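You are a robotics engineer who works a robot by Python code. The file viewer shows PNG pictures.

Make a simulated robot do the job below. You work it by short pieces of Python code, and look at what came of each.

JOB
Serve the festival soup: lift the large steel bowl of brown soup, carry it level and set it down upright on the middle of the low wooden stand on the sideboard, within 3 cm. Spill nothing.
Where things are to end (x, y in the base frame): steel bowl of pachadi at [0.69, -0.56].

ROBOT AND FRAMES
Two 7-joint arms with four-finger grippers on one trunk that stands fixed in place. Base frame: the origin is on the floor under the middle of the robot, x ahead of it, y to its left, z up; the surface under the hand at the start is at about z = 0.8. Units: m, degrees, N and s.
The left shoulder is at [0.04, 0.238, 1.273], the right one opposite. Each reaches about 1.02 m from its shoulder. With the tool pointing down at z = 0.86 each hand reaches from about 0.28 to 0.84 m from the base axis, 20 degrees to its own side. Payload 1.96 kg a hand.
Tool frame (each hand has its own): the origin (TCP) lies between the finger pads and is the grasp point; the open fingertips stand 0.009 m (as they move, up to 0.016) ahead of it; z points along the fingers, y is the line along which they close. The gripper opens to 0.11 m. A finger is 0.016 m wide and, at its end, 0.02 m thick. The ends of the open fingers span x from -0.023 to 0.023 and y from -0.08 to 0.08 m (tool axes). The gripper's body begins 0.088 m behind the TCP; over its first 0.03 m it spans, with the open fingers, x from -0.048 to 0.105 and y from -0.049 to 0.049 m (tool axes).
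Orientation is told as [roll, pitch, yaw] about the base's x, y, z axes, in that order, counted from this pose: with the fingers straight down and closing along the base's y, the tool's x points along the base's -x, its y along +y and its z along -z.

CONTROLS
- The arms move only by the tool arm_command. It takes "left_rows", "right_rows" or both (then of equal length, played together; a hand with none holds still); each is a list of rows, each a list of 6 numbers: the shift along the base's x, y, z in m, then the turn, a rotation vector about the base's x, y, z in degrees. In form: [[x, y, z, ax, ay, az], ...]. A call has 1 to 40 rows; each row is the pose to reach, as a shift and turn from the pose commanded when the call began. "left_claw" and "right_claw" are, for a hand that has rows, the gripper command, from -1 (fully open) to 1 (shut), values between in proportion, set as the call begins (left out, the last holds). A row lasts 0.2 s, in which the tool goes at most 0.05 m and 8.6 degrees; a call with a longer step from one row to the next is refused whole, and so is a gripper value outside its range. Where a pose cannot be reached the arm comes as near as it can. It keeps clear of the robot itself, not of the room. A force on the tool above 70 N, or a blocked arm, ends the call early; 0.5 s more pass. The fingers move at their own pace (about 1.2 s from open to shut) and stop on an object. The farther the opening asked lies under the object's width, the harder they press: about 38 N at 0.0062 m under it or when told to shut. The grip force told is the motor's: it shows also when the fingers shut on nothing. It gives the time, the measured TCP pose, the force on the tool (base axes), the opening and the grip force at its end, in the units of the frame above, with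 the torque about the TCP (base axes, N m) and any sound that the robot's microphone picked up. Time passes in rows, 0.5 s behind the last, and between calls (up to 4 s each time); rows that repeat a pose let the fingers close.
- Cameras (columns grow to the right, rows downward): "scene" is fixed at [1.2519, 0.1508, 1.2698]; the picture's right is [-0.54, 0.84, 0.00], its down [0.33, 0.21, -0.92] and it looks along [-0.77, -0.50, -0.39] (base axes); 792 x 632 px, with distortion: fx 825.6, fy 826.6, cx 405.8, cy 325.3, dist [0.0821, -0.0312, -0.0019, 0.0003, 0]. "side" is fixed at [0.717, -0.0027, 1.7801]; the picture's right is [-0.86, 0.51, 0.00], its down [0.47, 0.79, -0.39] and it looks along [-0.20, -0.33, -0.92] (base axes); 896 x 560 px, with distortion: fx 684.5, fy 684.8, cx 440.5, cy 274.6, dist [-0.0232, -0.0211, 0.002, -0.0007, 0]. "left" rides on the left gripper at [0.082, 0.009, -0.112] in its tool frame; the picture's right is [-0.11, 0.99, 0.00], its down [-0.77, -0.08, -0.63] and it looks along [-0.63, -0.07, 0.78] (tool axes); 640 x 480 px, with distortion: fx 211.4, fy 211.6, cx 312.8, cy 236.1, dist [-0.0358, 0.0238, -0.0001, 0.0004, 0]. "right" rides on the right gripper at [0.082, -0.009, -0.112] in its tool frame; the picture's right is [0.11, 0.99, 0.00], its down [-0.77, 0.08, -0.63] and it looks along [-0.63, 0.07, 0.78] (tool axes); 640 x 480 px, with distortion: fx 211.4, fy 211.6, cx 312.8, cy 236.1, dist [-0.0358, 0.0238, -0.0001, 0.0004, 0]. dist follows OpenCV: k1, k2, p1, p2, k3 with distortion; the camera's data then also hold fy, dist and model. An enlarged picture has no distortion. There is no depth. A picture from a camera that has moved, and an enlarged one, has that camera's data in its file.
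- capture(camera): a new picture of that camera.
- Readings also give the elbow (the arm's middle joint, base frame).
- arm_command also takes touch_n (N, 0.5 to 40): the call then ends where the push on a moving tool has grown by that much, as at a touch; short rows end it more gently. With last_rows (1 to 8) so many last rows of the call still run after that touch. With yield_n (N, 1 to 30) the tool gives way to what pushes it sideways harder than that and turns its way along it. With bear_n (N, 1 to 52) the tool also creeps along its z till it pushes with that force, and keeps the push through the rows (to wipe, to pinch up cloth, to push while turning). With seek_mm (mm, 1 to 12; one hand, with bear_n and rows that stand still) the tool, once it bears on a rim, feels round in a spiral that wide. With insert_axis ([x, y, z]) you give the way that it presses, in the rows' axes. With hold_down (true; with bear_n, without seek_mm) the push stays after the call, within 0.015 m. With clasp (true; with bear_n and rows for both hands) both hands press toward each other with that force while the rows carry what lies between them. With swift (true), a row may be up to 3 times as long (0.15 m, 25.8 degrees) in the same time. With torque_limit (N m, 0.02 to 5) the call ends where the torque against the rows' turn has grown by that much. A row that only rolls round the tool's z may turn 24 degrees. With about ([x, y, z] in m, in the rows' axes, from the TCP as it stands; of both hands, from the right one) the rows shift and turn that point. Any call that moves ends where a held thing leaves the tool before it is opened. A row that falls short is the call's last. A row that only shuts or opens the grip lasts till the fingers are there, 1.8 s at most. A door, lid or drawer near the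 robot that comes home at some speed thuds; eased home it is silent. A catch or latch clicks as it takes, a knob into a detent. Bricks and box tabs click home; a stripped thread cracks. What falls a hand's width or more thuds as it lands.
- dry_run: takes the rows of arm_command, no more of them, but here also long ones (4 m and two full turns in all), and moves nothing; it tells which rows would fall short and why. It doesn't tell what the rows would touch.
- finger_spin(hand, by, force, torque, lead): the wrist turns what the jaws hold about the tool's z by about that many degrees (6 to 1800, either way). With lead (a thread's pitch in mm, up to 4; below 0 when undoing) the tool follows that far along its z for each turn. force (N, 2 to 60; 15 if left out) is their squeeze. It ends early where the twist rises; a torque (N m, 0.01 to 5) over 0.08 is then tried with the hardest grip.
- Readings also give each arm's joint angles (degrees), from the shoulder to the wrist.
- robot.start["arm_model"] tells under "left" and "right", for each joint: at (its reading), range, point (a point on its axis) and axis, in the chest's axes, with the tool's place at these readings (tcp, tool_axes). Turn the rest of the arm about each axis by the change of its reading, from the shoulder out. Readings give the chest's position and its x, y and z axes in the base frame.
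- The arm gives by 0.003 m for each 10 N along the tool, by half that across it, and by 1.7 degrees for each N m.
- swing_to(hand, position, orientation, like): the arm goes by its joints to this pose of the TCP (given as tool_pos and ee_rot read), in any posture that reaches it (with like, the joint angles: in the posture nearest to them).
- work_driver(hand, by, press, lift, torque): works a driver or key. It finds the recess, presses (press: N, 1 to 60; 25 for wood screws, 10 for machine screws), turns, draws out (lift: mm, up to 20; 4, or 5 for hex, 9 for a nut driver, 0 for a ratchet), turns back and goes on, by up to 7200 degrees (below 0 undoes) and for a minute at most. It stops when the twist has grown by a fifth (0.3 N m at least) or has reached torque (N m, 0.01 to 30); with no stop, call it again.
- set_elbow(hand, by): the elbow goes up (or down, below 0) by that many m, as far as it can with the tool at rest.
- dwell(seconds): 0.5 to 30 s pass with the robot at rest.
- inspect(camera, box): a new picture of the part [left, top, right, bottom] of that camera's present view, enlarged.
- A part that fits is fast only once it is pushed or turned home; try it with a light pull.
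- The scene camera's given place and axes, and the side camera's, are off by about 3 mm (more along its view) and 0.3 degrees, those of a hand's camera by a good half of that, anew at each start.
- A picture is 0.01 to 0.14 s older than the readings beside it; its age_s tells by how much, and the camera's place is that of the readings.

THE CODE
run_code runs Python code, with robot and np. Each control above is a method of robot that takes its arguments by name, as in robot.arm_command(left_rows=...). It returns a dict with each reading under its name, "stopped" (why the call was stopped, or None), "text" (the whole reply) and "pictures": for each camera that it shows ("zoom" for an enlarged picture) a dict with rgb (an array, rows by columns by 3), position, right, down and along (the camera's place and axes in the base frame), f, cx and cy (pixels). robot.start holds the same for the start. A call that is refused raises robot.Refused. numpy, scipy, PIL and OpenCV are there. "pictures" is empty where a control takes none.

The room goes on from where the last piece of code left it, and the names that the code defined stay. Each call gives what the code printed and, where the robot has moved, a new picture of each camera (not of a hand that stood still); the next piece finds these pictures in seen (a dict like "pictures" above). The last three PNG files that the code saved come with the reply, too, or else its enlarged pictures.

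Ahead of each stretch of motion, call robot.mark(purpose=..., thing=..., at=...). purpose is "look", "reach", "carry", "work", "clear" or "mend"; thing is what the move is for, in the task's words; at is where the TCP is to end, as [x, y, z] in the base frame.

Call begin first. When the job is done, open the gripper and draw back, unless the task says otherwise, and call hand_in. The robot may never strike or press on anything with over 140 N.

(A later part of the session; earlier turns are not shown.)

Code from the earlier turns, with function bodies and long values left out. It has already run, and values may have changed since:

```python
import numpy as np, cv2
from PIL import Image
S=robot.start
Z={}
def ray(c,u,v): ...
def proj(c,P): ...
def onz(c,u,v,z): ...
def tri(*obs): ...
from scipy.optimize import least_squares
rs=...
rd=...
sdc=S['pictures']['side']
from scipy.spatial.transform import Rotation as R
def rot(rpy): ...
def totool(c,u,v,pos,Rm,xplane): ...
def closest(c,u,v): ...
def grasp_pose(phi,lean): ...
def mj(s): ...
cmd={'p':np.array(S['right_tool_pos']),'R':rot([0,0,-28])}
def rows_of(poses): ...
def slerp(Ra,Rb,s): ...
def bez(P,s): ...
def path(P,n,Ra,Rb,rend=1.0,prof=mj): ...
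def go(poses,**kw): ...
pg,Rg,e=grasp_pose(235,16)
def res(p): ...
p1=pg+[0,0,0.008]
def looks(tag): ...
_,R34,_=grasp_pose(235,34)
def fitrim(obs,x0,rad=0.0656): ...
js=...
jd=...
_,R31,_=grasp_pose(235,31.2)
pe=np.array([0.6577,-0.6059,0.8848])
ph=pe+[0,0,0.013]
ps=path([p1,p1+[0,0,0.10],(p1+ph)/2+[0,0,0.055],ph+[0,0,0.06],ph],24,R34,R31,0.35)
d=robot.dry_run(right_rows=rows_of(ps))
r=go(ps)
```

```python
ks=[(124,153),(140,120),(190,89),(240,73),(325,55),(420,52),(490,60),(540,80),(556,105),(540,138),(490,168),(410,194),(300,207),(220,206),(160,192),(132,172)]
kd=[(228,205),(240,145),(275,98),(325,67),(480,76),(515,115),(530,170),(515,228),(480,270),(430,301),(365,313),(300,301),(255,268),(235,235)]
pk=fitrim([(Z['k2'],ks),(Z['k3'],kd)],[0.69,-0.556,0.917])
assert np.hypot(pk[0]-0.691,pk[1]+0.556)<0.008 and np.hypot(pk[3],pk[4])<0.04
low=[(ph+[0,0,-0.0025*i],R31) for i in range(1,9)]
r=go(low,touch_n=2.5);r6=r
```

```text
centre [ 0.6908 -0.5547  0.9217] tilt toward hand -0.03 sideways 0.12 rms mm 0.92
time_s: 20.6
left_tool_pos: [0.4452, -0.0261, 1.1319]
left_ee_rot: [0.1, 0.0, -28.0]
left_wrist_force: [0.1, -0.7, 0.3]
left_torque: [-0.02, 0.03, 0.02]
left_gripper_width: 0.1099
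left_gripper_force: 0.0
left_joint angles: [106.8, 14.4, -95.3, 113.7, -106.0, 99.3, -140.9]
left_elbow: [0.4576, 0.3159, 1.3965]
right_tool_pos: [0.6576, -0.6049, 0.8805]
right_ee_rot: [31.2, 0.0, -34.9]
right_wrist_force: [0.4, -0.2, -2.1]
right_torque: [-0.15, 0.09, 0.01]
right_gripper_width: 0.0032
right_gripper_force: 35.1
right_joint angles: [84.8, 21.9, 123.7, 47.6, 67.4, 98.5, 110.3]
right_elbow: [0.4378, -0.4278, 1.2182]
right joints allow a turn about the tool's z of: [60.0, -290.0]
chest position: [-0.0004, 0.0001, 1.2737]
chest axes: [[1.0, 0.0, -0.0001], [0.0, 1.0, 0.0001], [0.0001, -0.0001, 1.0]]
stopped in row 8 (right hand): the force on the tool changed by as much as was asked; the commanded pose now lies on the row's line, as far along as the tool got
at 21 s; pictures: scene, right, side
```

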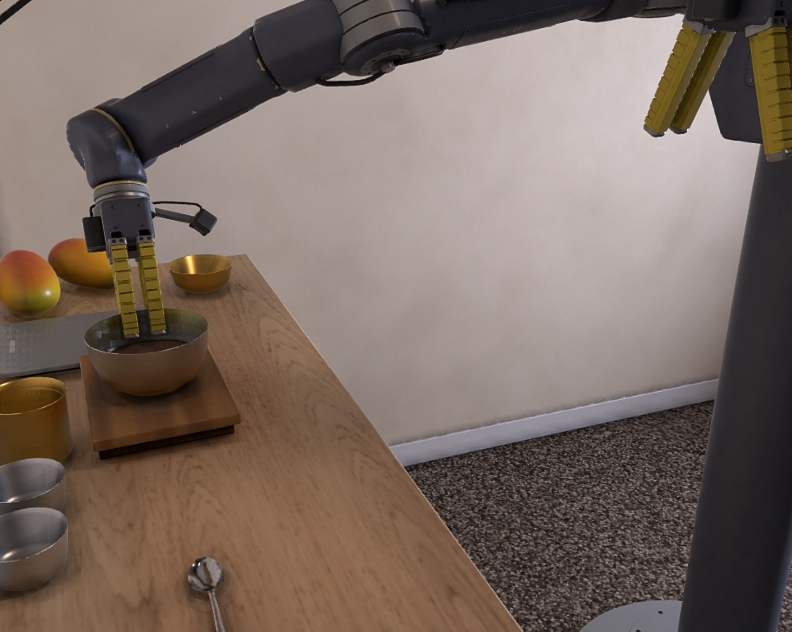

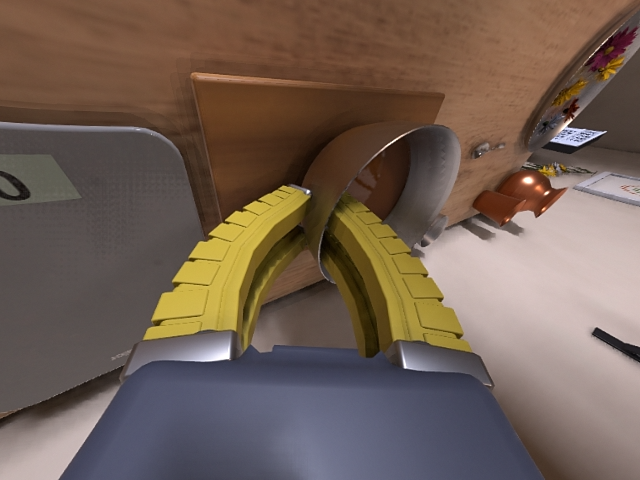

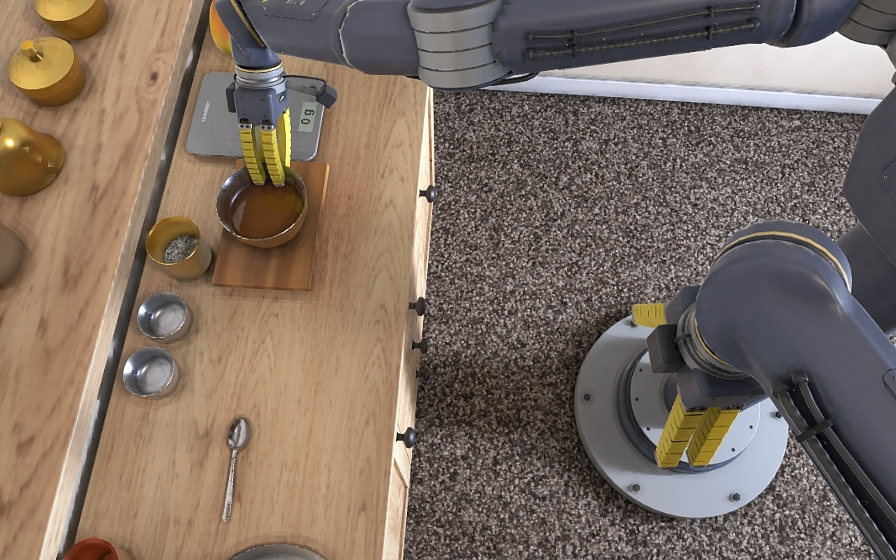

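```python
cmd['p']=np.array([pe[0],pe[1],r6['right_tool_pos'][2]+0.0003]);cmd['R']=R31
p2=cmd['p']+[0,0,-0.0015]
r=go([(p2,R31)]*3);r7=r
```

```text
time_s: 21.3
left_tool_pos: [0.4451, -0.026, 1.132]
left_ee_rot: [-0.1, 0.0, -28.0]
left_wrist_force: [-0.2, 0.8, 0.4]
left_mean force: [0.04, -0.32, -0.16]
left_torque: [0.0, 0.0, -0.01]
left_gripper_width: 0.1099
left_gripper_force: 0.0
left_joint angles: [106.8, 14.4, -95.3, 113.7, -106.0, 99.3, -140.9]
left_elbow: [0.4576, 0.3159, 1.3965]
right_tool_pos: [0.6574, -0.6068, 0.8798]
right_ee_rot: [31.3, -0.2, -34.9]
right_wrist_force: [0.1, -0.5, -0.7]
right_mean force: [-0.14, -0.25, 0.07]
right_torque: [-0.08, 0.1, -0.02]
right_gripper_width: 0.0038
right_gripper_force: 35.9
right_joint angles: [84.7, 22.0, 123.8, 47.5, 67.4, 98.6, 110.1]
right_elbow: [0.4367, -0.4276, 1.2174]
right joints allow a turn about the tool's z of: [60.0, -290.0]
chest position: [-0.0005, 0.0002, 1.2737]
chest axes: [[1.0, 0.0, 0.0], [0.0, 1.0, 0.0], [0.0, 0.0, 1.0]]
at 21 s; pictures: scene, side
```

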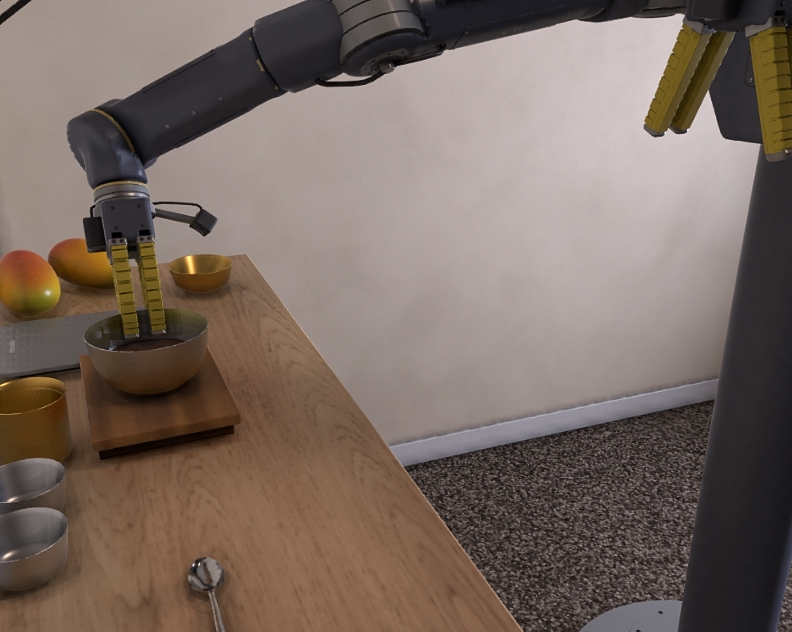

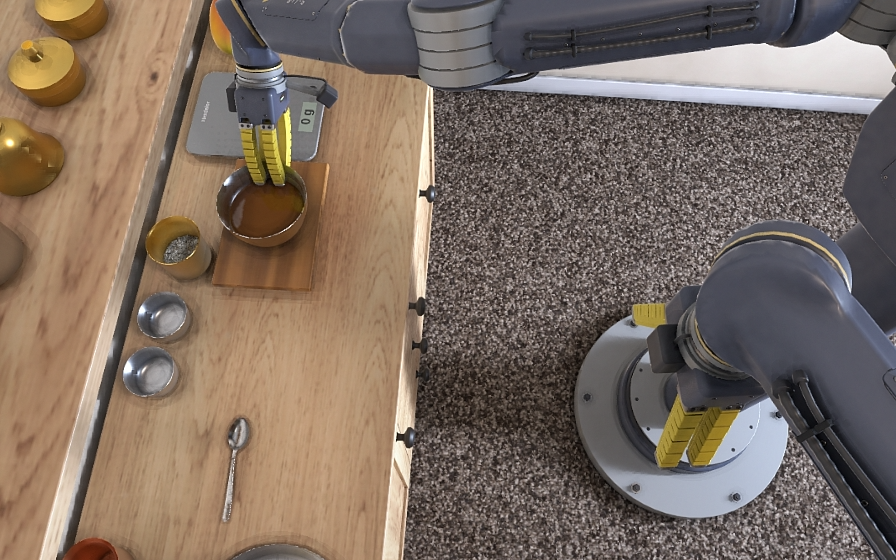

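```python
pf=np.array([0.585,-0.625,1.05])
up=np.array([0,0,1.])+e*np.tan(np.radians(12))
ps=path([p2,p2+up*0.08,p2+up*0.13,pf],9,R31,R31,prof=lambda s:(1-np.cos(np.pi*s))/2)
d=robot.dry_run(right_rows=rows_of(ps));print(d['text']);assert 'every row' in d['text']
robot.mark(purpose='clear',thing='large steel bowl of brown soup',at=pf.tolist())
r=go([(p2,R31)]*2,right_claw=0.44)
assert r['stopped'] is None and r['right_gripper_width']>0.022 and np.linalg.norm(r['right_wrist_force'])<3
r=go(ps,right_claw=-1)
Z['m1']=robot.inspect(camera='scene',box=[0,230,420,632])['pictures']['zoom']
Z['m2']=robot.inspect(camera='scene',box=[60,280,260,460])['pictures']['zoom']
Z['m3']=robot.inspect(camera='side',box=[160,140,400,310])['pictures']['zoom']
for k in '123': Image.fromarray(Z['m'+k]['rgb']).save('m'+k+'.png')
```

```text
every row is in reach
time_s: 22.3
left_tool_pos: [0.4451, -0.026, 1.132]
left_ee_rot: [-0.1, 0.0, -28.0]
left_wrist_force: [-0.2, 0.6, 0.0]
left_mean force: [0.03, -0.14, 0.28]
left_torque: [-0.05, -0.01, 0.0]
left_gripper_width: 0.1099
left_gripper_force: 0.1
left_joint angles: [106.8, 14.4, -95.3, 113.7, -106.0, 99.3, -140.9]
left_elbow: [0.4576, 0.3159, 1.3965]
right_tool_pos: [0.6577, -0.6065, 0.8785]
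right_ee_rot: [31.3, -0.2, -34.9]
right_wrist_force: [0.5, 1.4, 0.1]
right_mean force: [-0.2, -0.18, 0.57]
right_torque: [-0.03, -0.01, 0.0]
right_gripper_width: 0.0321
right_gripper_force: 4.2
right_joint angles: [84.6, 22.0, 123.9, 47.4, 67.6, 98.5, 110.2]
right_elbow: [0.435, -0.4299, 1.2181]
right joints allow a turn about the tool's z of: [60.0, -290.0]
chest position: [-0.0005, 0.0002, 1.2737]
chest axes: [[1.0, 0.0, 0.0], [0.0, 1.0, 0.0], [0.0, 0.0, 1.0]]
time_s: 24.6
left_tool_pos: [0.4457, -0.0278, 1.1323]
left_ee_rot: [-0.1, 0.0, -28.0]
left_wrist_force: [-0.3, -0.5, -0.3]
left_torque: [-0.04, 0.05, 0.01]
left_gripper_width: 0.1099
left_gripper_force: 0.1
left_joint angles: [106.8, 14.4, -95.4, 113.6, -105.9, 99.3, -140.9]
left_elbow: [0.4576, 0.3159, 1.3965]
right_tool_pos: [0.5906, -0.6216, 1.0339]
right_ee_rot: [31.3, 0.5, -35.3]
right_wrist_force: [-0.1, -0.1, 0.2]
right_torque: [0.04, 0.05, 0.01]
right_gripper_width: 0.1102
right_gripper_force: 1.1
right_joint angles: [103.8, 18.9, 117.7, 70.1, 51.1, 108.6, 95.6]
right_elbow: [0.4409, -0.4086, 1.3566]
right joints allow a turn about the tool's z of: [100.0, -290.0]
the right wrist leant on something, up to 64 N
chest position: [-0.0004, 0.0002, 1.2737]
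chest axes: [[1.0, -0.0012, -0.0001], [0.0012, 1.0, 0.0], [0.0001, 0.0, 1.0]]
hardest press of base, trunk or arm so far: 60 N
stops so far: 1
stopped in row 9 (right hand): the arm was blocked (hand on something outside); the commanded pose is now the measured one
at 25 s; hardest press of base, trunk or arm so far: 60 N; pictures: scene, right, side, m1.png, m2.png, m3.png
```

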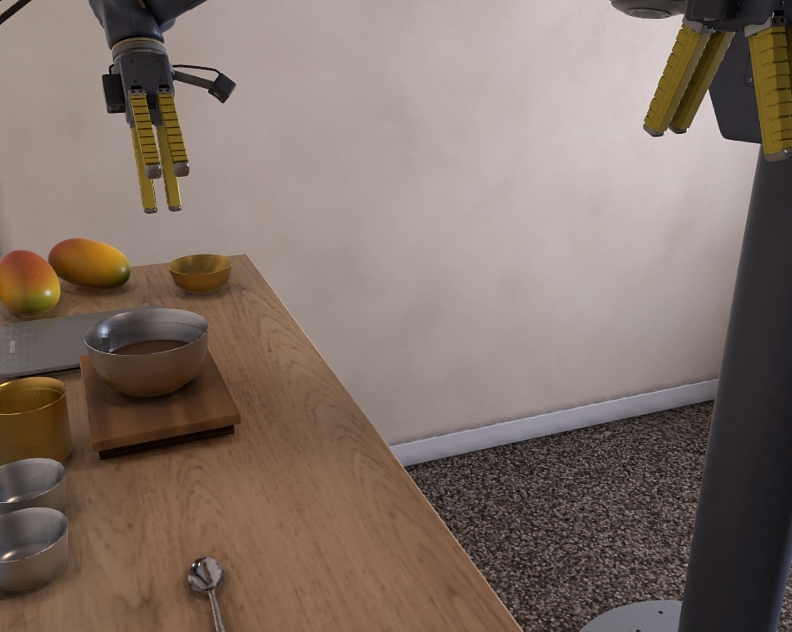

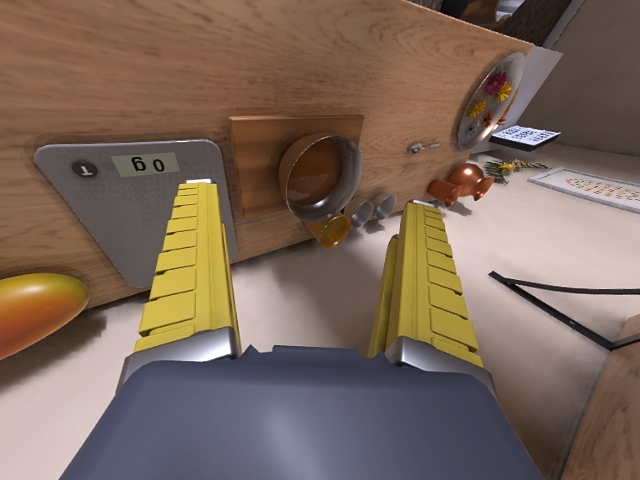

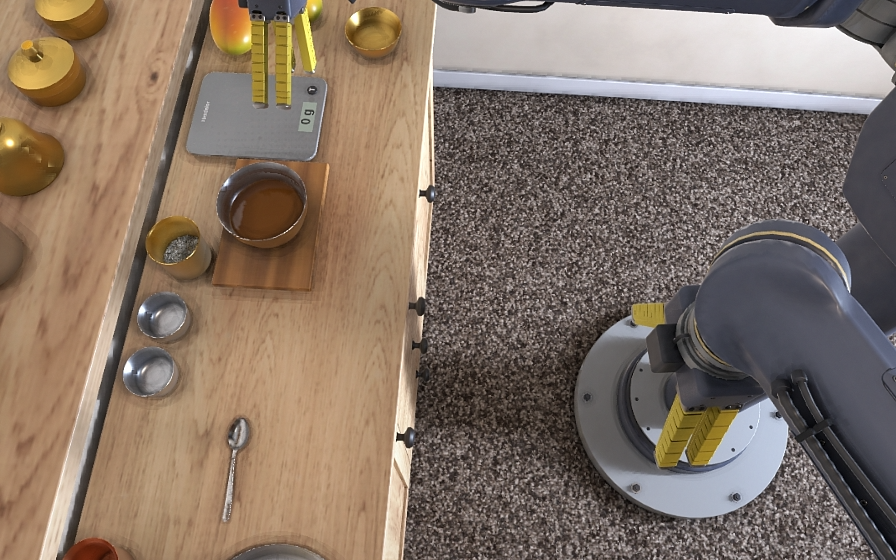

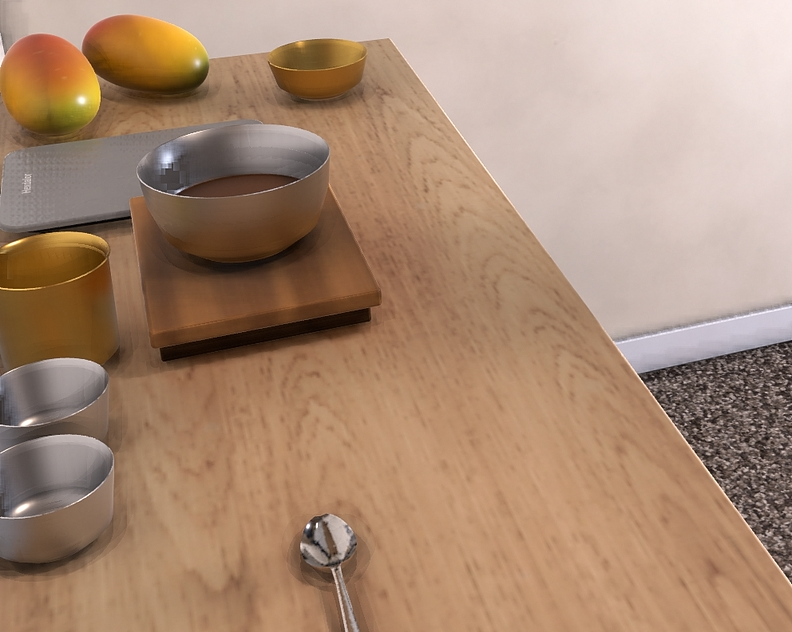

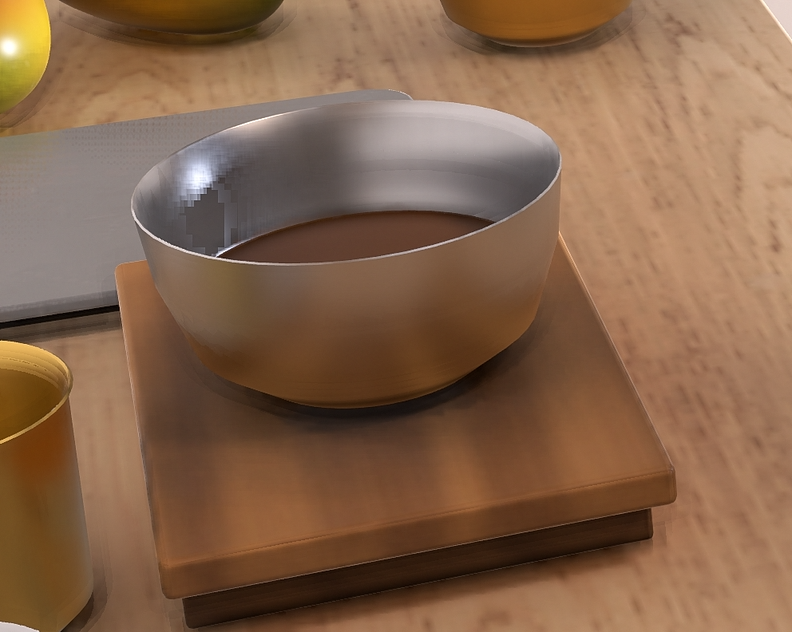

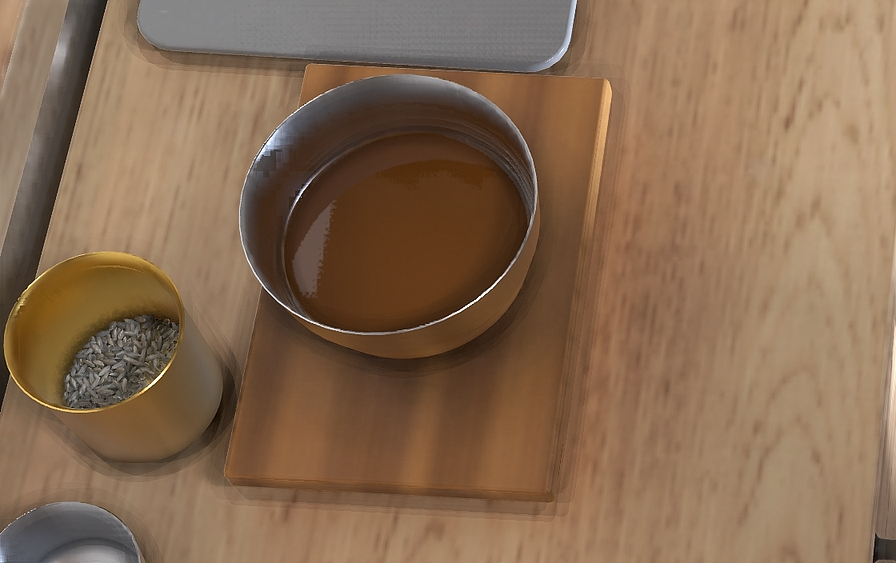

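```python
r8=r
def fk(side,q):
    m=S['arm_model'][side];Rm=np.eye(3);t=np.zeros(3);pts=[]
    for a0,p,ax,qi in zip(m['at'],m['point'],m['axis'],q):
        p=np.array(p);ax=np.array(ax)/np.linalg.norm(ax)
        pts.append(Rm@p+t)
        Ri=R.from_rotvec(np.radians(qi-a0)*ax).as_matrix()
        t=t+Rm@(p-Ri@p);Rm=Rm@Ri
    pts.append(Rm@np.array(m['tcp'])+t)
    return np.array(pts)+np.array(S['chest position'])
print(np.round(fk('right',r8['right_joint angles']),3))
for z in (1.1,1.2,1.25,1.3,1.35,1.4): print(z,np.round(onz(sdc,197,5,z),3),np.round(onz(sdc,48,550,z),3))
a=S['pictures']['side']['rgb'];cur=robot.capture(camera='side')['pictures']['side'];b=cur['rgb']
Image.fromarray(np.hstack([a[:,:440],b[:,:440]])).save('cmp.png')
cl=robot.capture(camera='left')['pictures']['left']
Z['n1']=robot.inspect(camera='left',box=[0,230,320,480])['pictures']['zoom']
Z['n2']=robot.inspect(camera='scene',box=[0,0,260,200])['pictures']['zoom']
for k in '12': Image.fromarray(Z['n'+k]['rgb']).save('n'+k+'.png')
ms=[(131,205),(150,170),(200,138),(270,113),(340,102),(420,100),(490,110),(545,130),(561,158),(545,190),(495,222),(410,250),(310,263),(230,261),(170,246),(140,226)]
md=[(239,215),(250,165),(285,118),(340,86),(400,75),(460,85),(510,120),(537,180),(528,235),(495,285),(440,320),(375,333),(310,321),(265,288),(246,250)]
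pm=fitrim([(Z['m2'],ms),(Z['m3'],md)],[0.69,-0.556,0.905])
```

```text
[[ 0.04  -0.161  1.274]
 [ 0.04  -0.238  1.274]
 [ 0.162 -0.281  1.304]
 [ 0.441 -0.409  1.356]
 [ 0.488 -0.508  1.324]
 [ 0.524 -0.718  1.228]
 [ 0.54  -0.695  1.181]
 [ 0.591 -0.62   1.033]]
1.1 [ 0.646 -0.739  1.1  ] [ 1.027 -0.197  1.1  ]
1.2 [ 0.656 -0.631  1.2  ] [ 0.982 -0.169  1.2  ]
1.25 [ 0.662 -0.576  1.25 ] [ 0.959 -0.155  1.25 ]
1.3 [ 0.667 -0.522  1.3  ] [ 0.936 -0.14   1.3  ]
1.35 [ 0.672 -0.468  1.35 ] [ 0.913 -0.126  1.35 ]
1.4 [ 0.677 -0.414  1.4  ] [ 0.89  -0.112  1.4  ]
centre [ 0.6917 -0.554   0.9044] tilt toward hand -0.31 sideways -0.13 rms mm 1.01
at 25 s; hardest press of base, trunk or arm so far: 60 N; pictures: cmp.png, n1.png, n2.png
```

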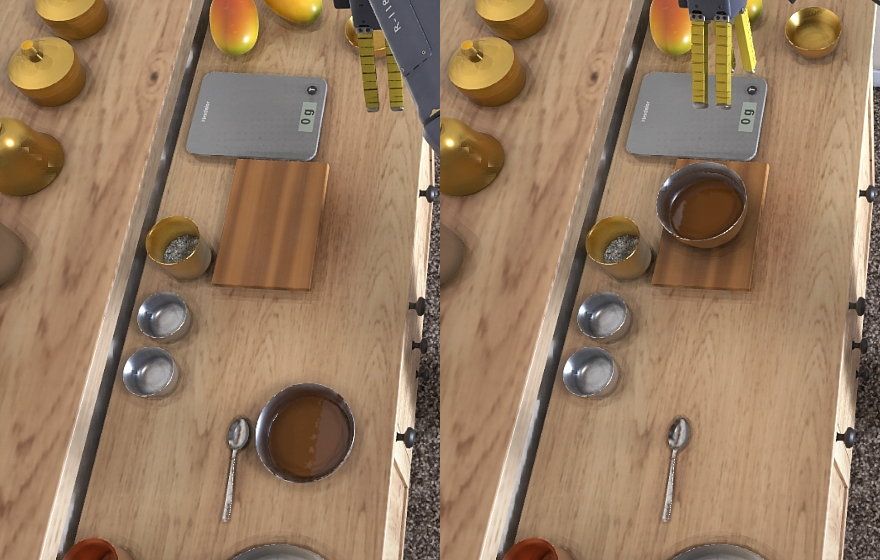

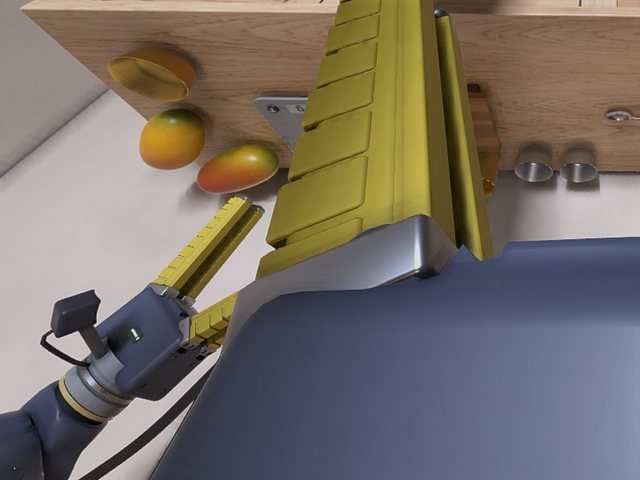

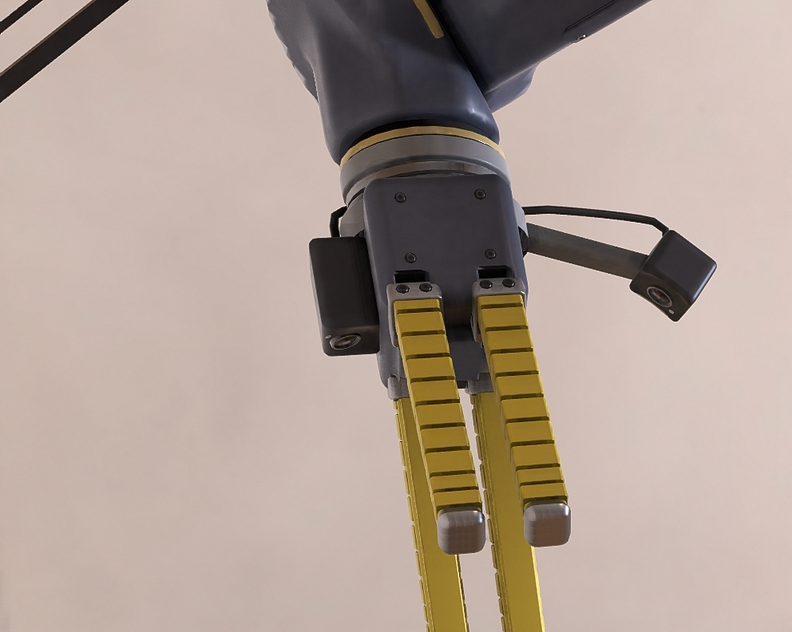

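```python
cmd['p']=np.array(r8['right_tool_pos']);cmd['R']=rot(r8['right_ee_rot'])
pf=cmd['p']+[-0.058,0.039,-0.03]
ps=path([cmd['p'],cmd['p']+[-0.015,0.01,-0.025],pf],7,cmd['R'],cmd['R'])
d=robot.dry_run(right_rows=rows_of(ps));print(d['text']);assert 'every row' in d['text']
robot.mark(purpose='mend',thing='right wrist, clear of the wall shelf',at=pf.tolist())
r=go(ps)
Z['o1']=robot.inspect(camera='side',box=[0,0,440,280])['pictures']['zoom']
Z['o2']=robot.inspect(camera='side',box=[0,280,440,560])['pictures']['zoom']
for k in '12': Image.fromarray(Z['o'+k]['rgb']).save('o'+k+'.png')
b=robot.capture(camera='side')['pictures']['side']['rgb']
Image.fromarray(np.clip(np.abs(a.astype(int)-b.astype(int))*3,0,255).astype(np.uint8)).save('diff.png')
```

```text
every row is in reach
time_s: 26.3
left_tool_pos: [0.4463, -0.0258, 1.1313]
left_ee_rot: [-0.1, 0.0, -28.0]
left_wrist_force: [0.4, -0.3, -0.6]
left_torque: [-0.02, -0.01, 0.05]
left_gripper_width: 0.1099
left_gripper_force: 0.1
left_joint angles: [106.8, 14.4, -95.4, 113.7, -105.9, 99.3, -140.9]
left_elbow: [0.4595, 0.3164, 1.3939]
right_tool_pos: [0.5338, -0.5825, 1.0036]
right_ee_rot: [31.4, 0.3, -35.3]
right_wrist_force: [0.5, 0.0, -0.5]
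right_torque: [-0.01, -0.04, 0.01]
right_gripper_width: 0.1098
right_gripper_force: 0.1
right_joint angles: [105.6, 15.0, 120.0, 87.5, 54.3, 103.2, 85.1]
right_elbow: [0.4476, -0.3814, 1.3722]
right joints allow a turn about the tool's z of: [120.0, -280.0]
the right wrist leant on something, up to 15 N
chest position: [-0.0004, 0.0003, 1.2737]
chest axes: [[1.0, 0.0, -0.0001], [0.0, 1.0, -0.0001], [0.0001, 0.0001, 1.0]]
hardest press of base, trunk or arm so far: 60 N
stops so far: 1
at 26 s; hardest press of base, trunk or arm so far: 60 N; pictures: scene, right, side, o1.png, o2.png, diff.png
```

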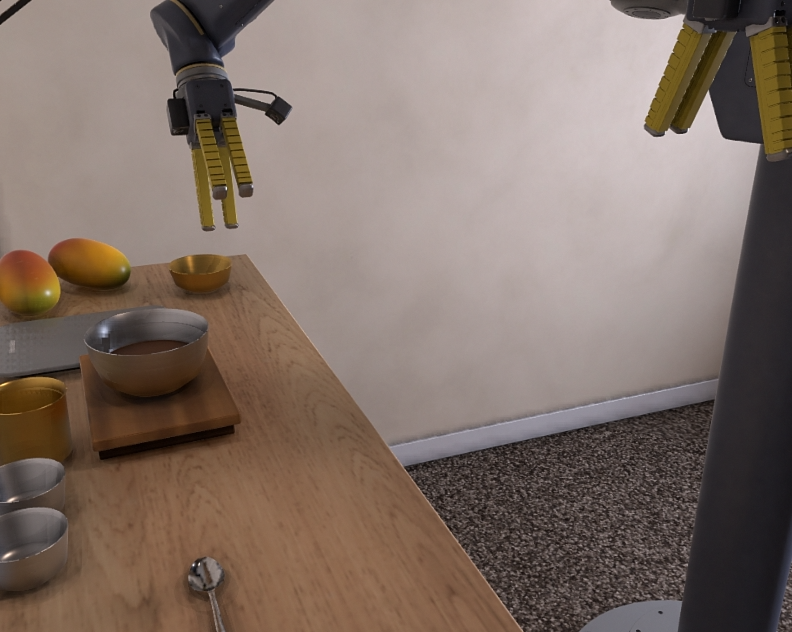

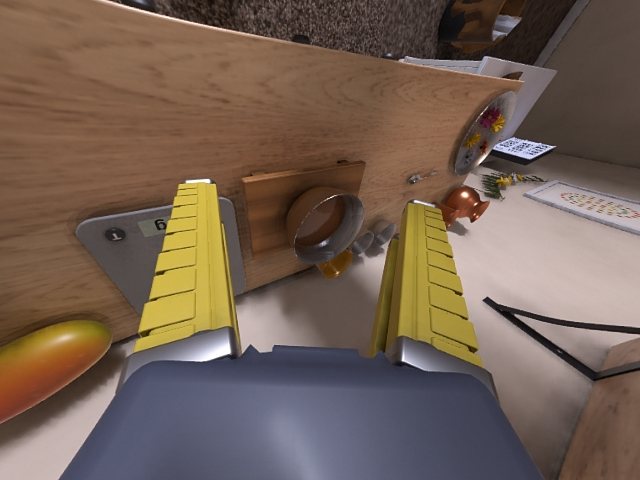

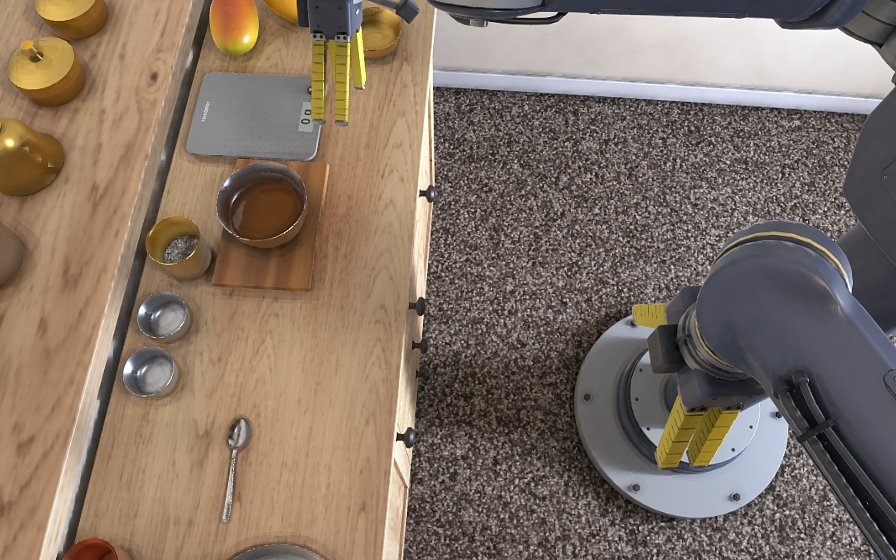

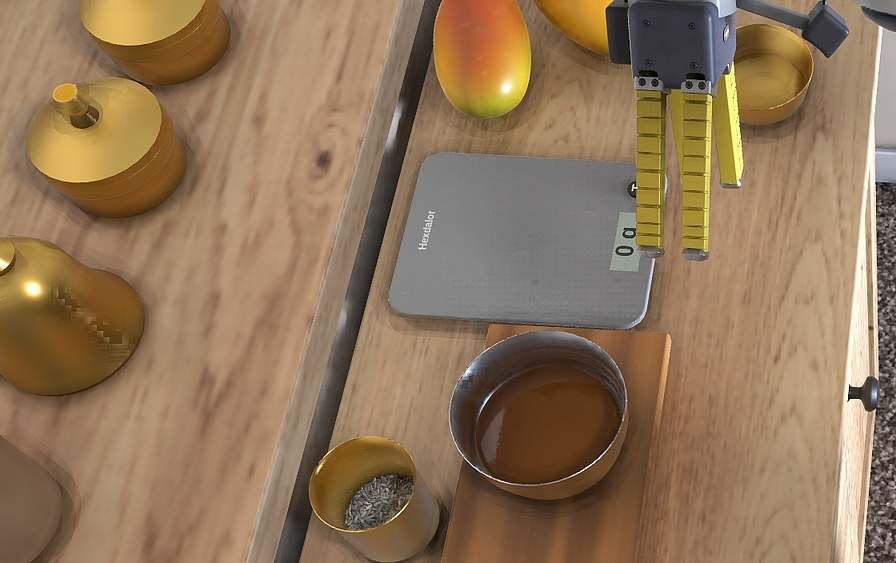

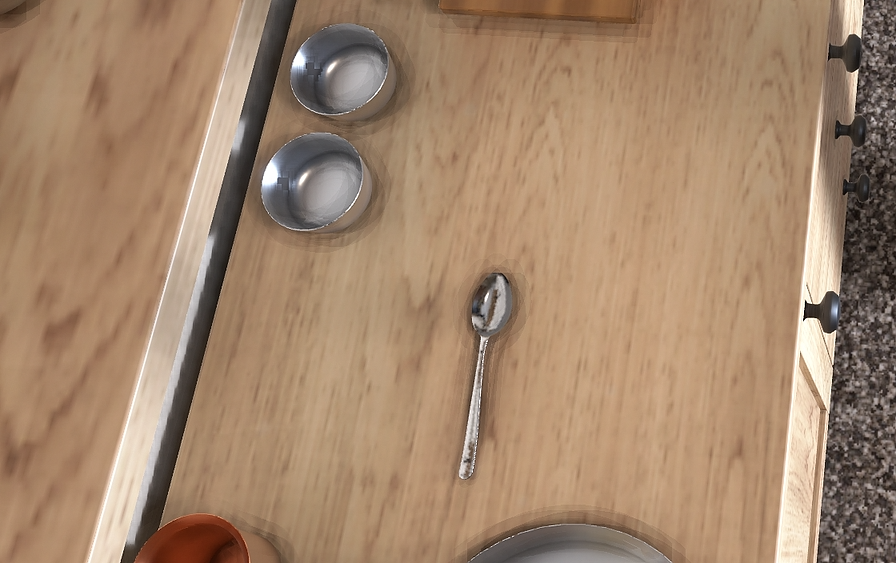

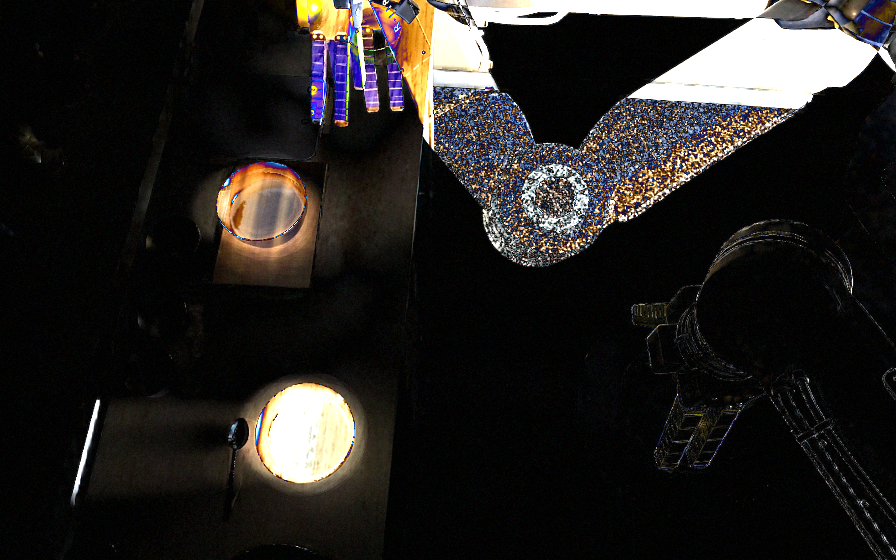

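Request:
hand_in()

```text
Handed in.
```

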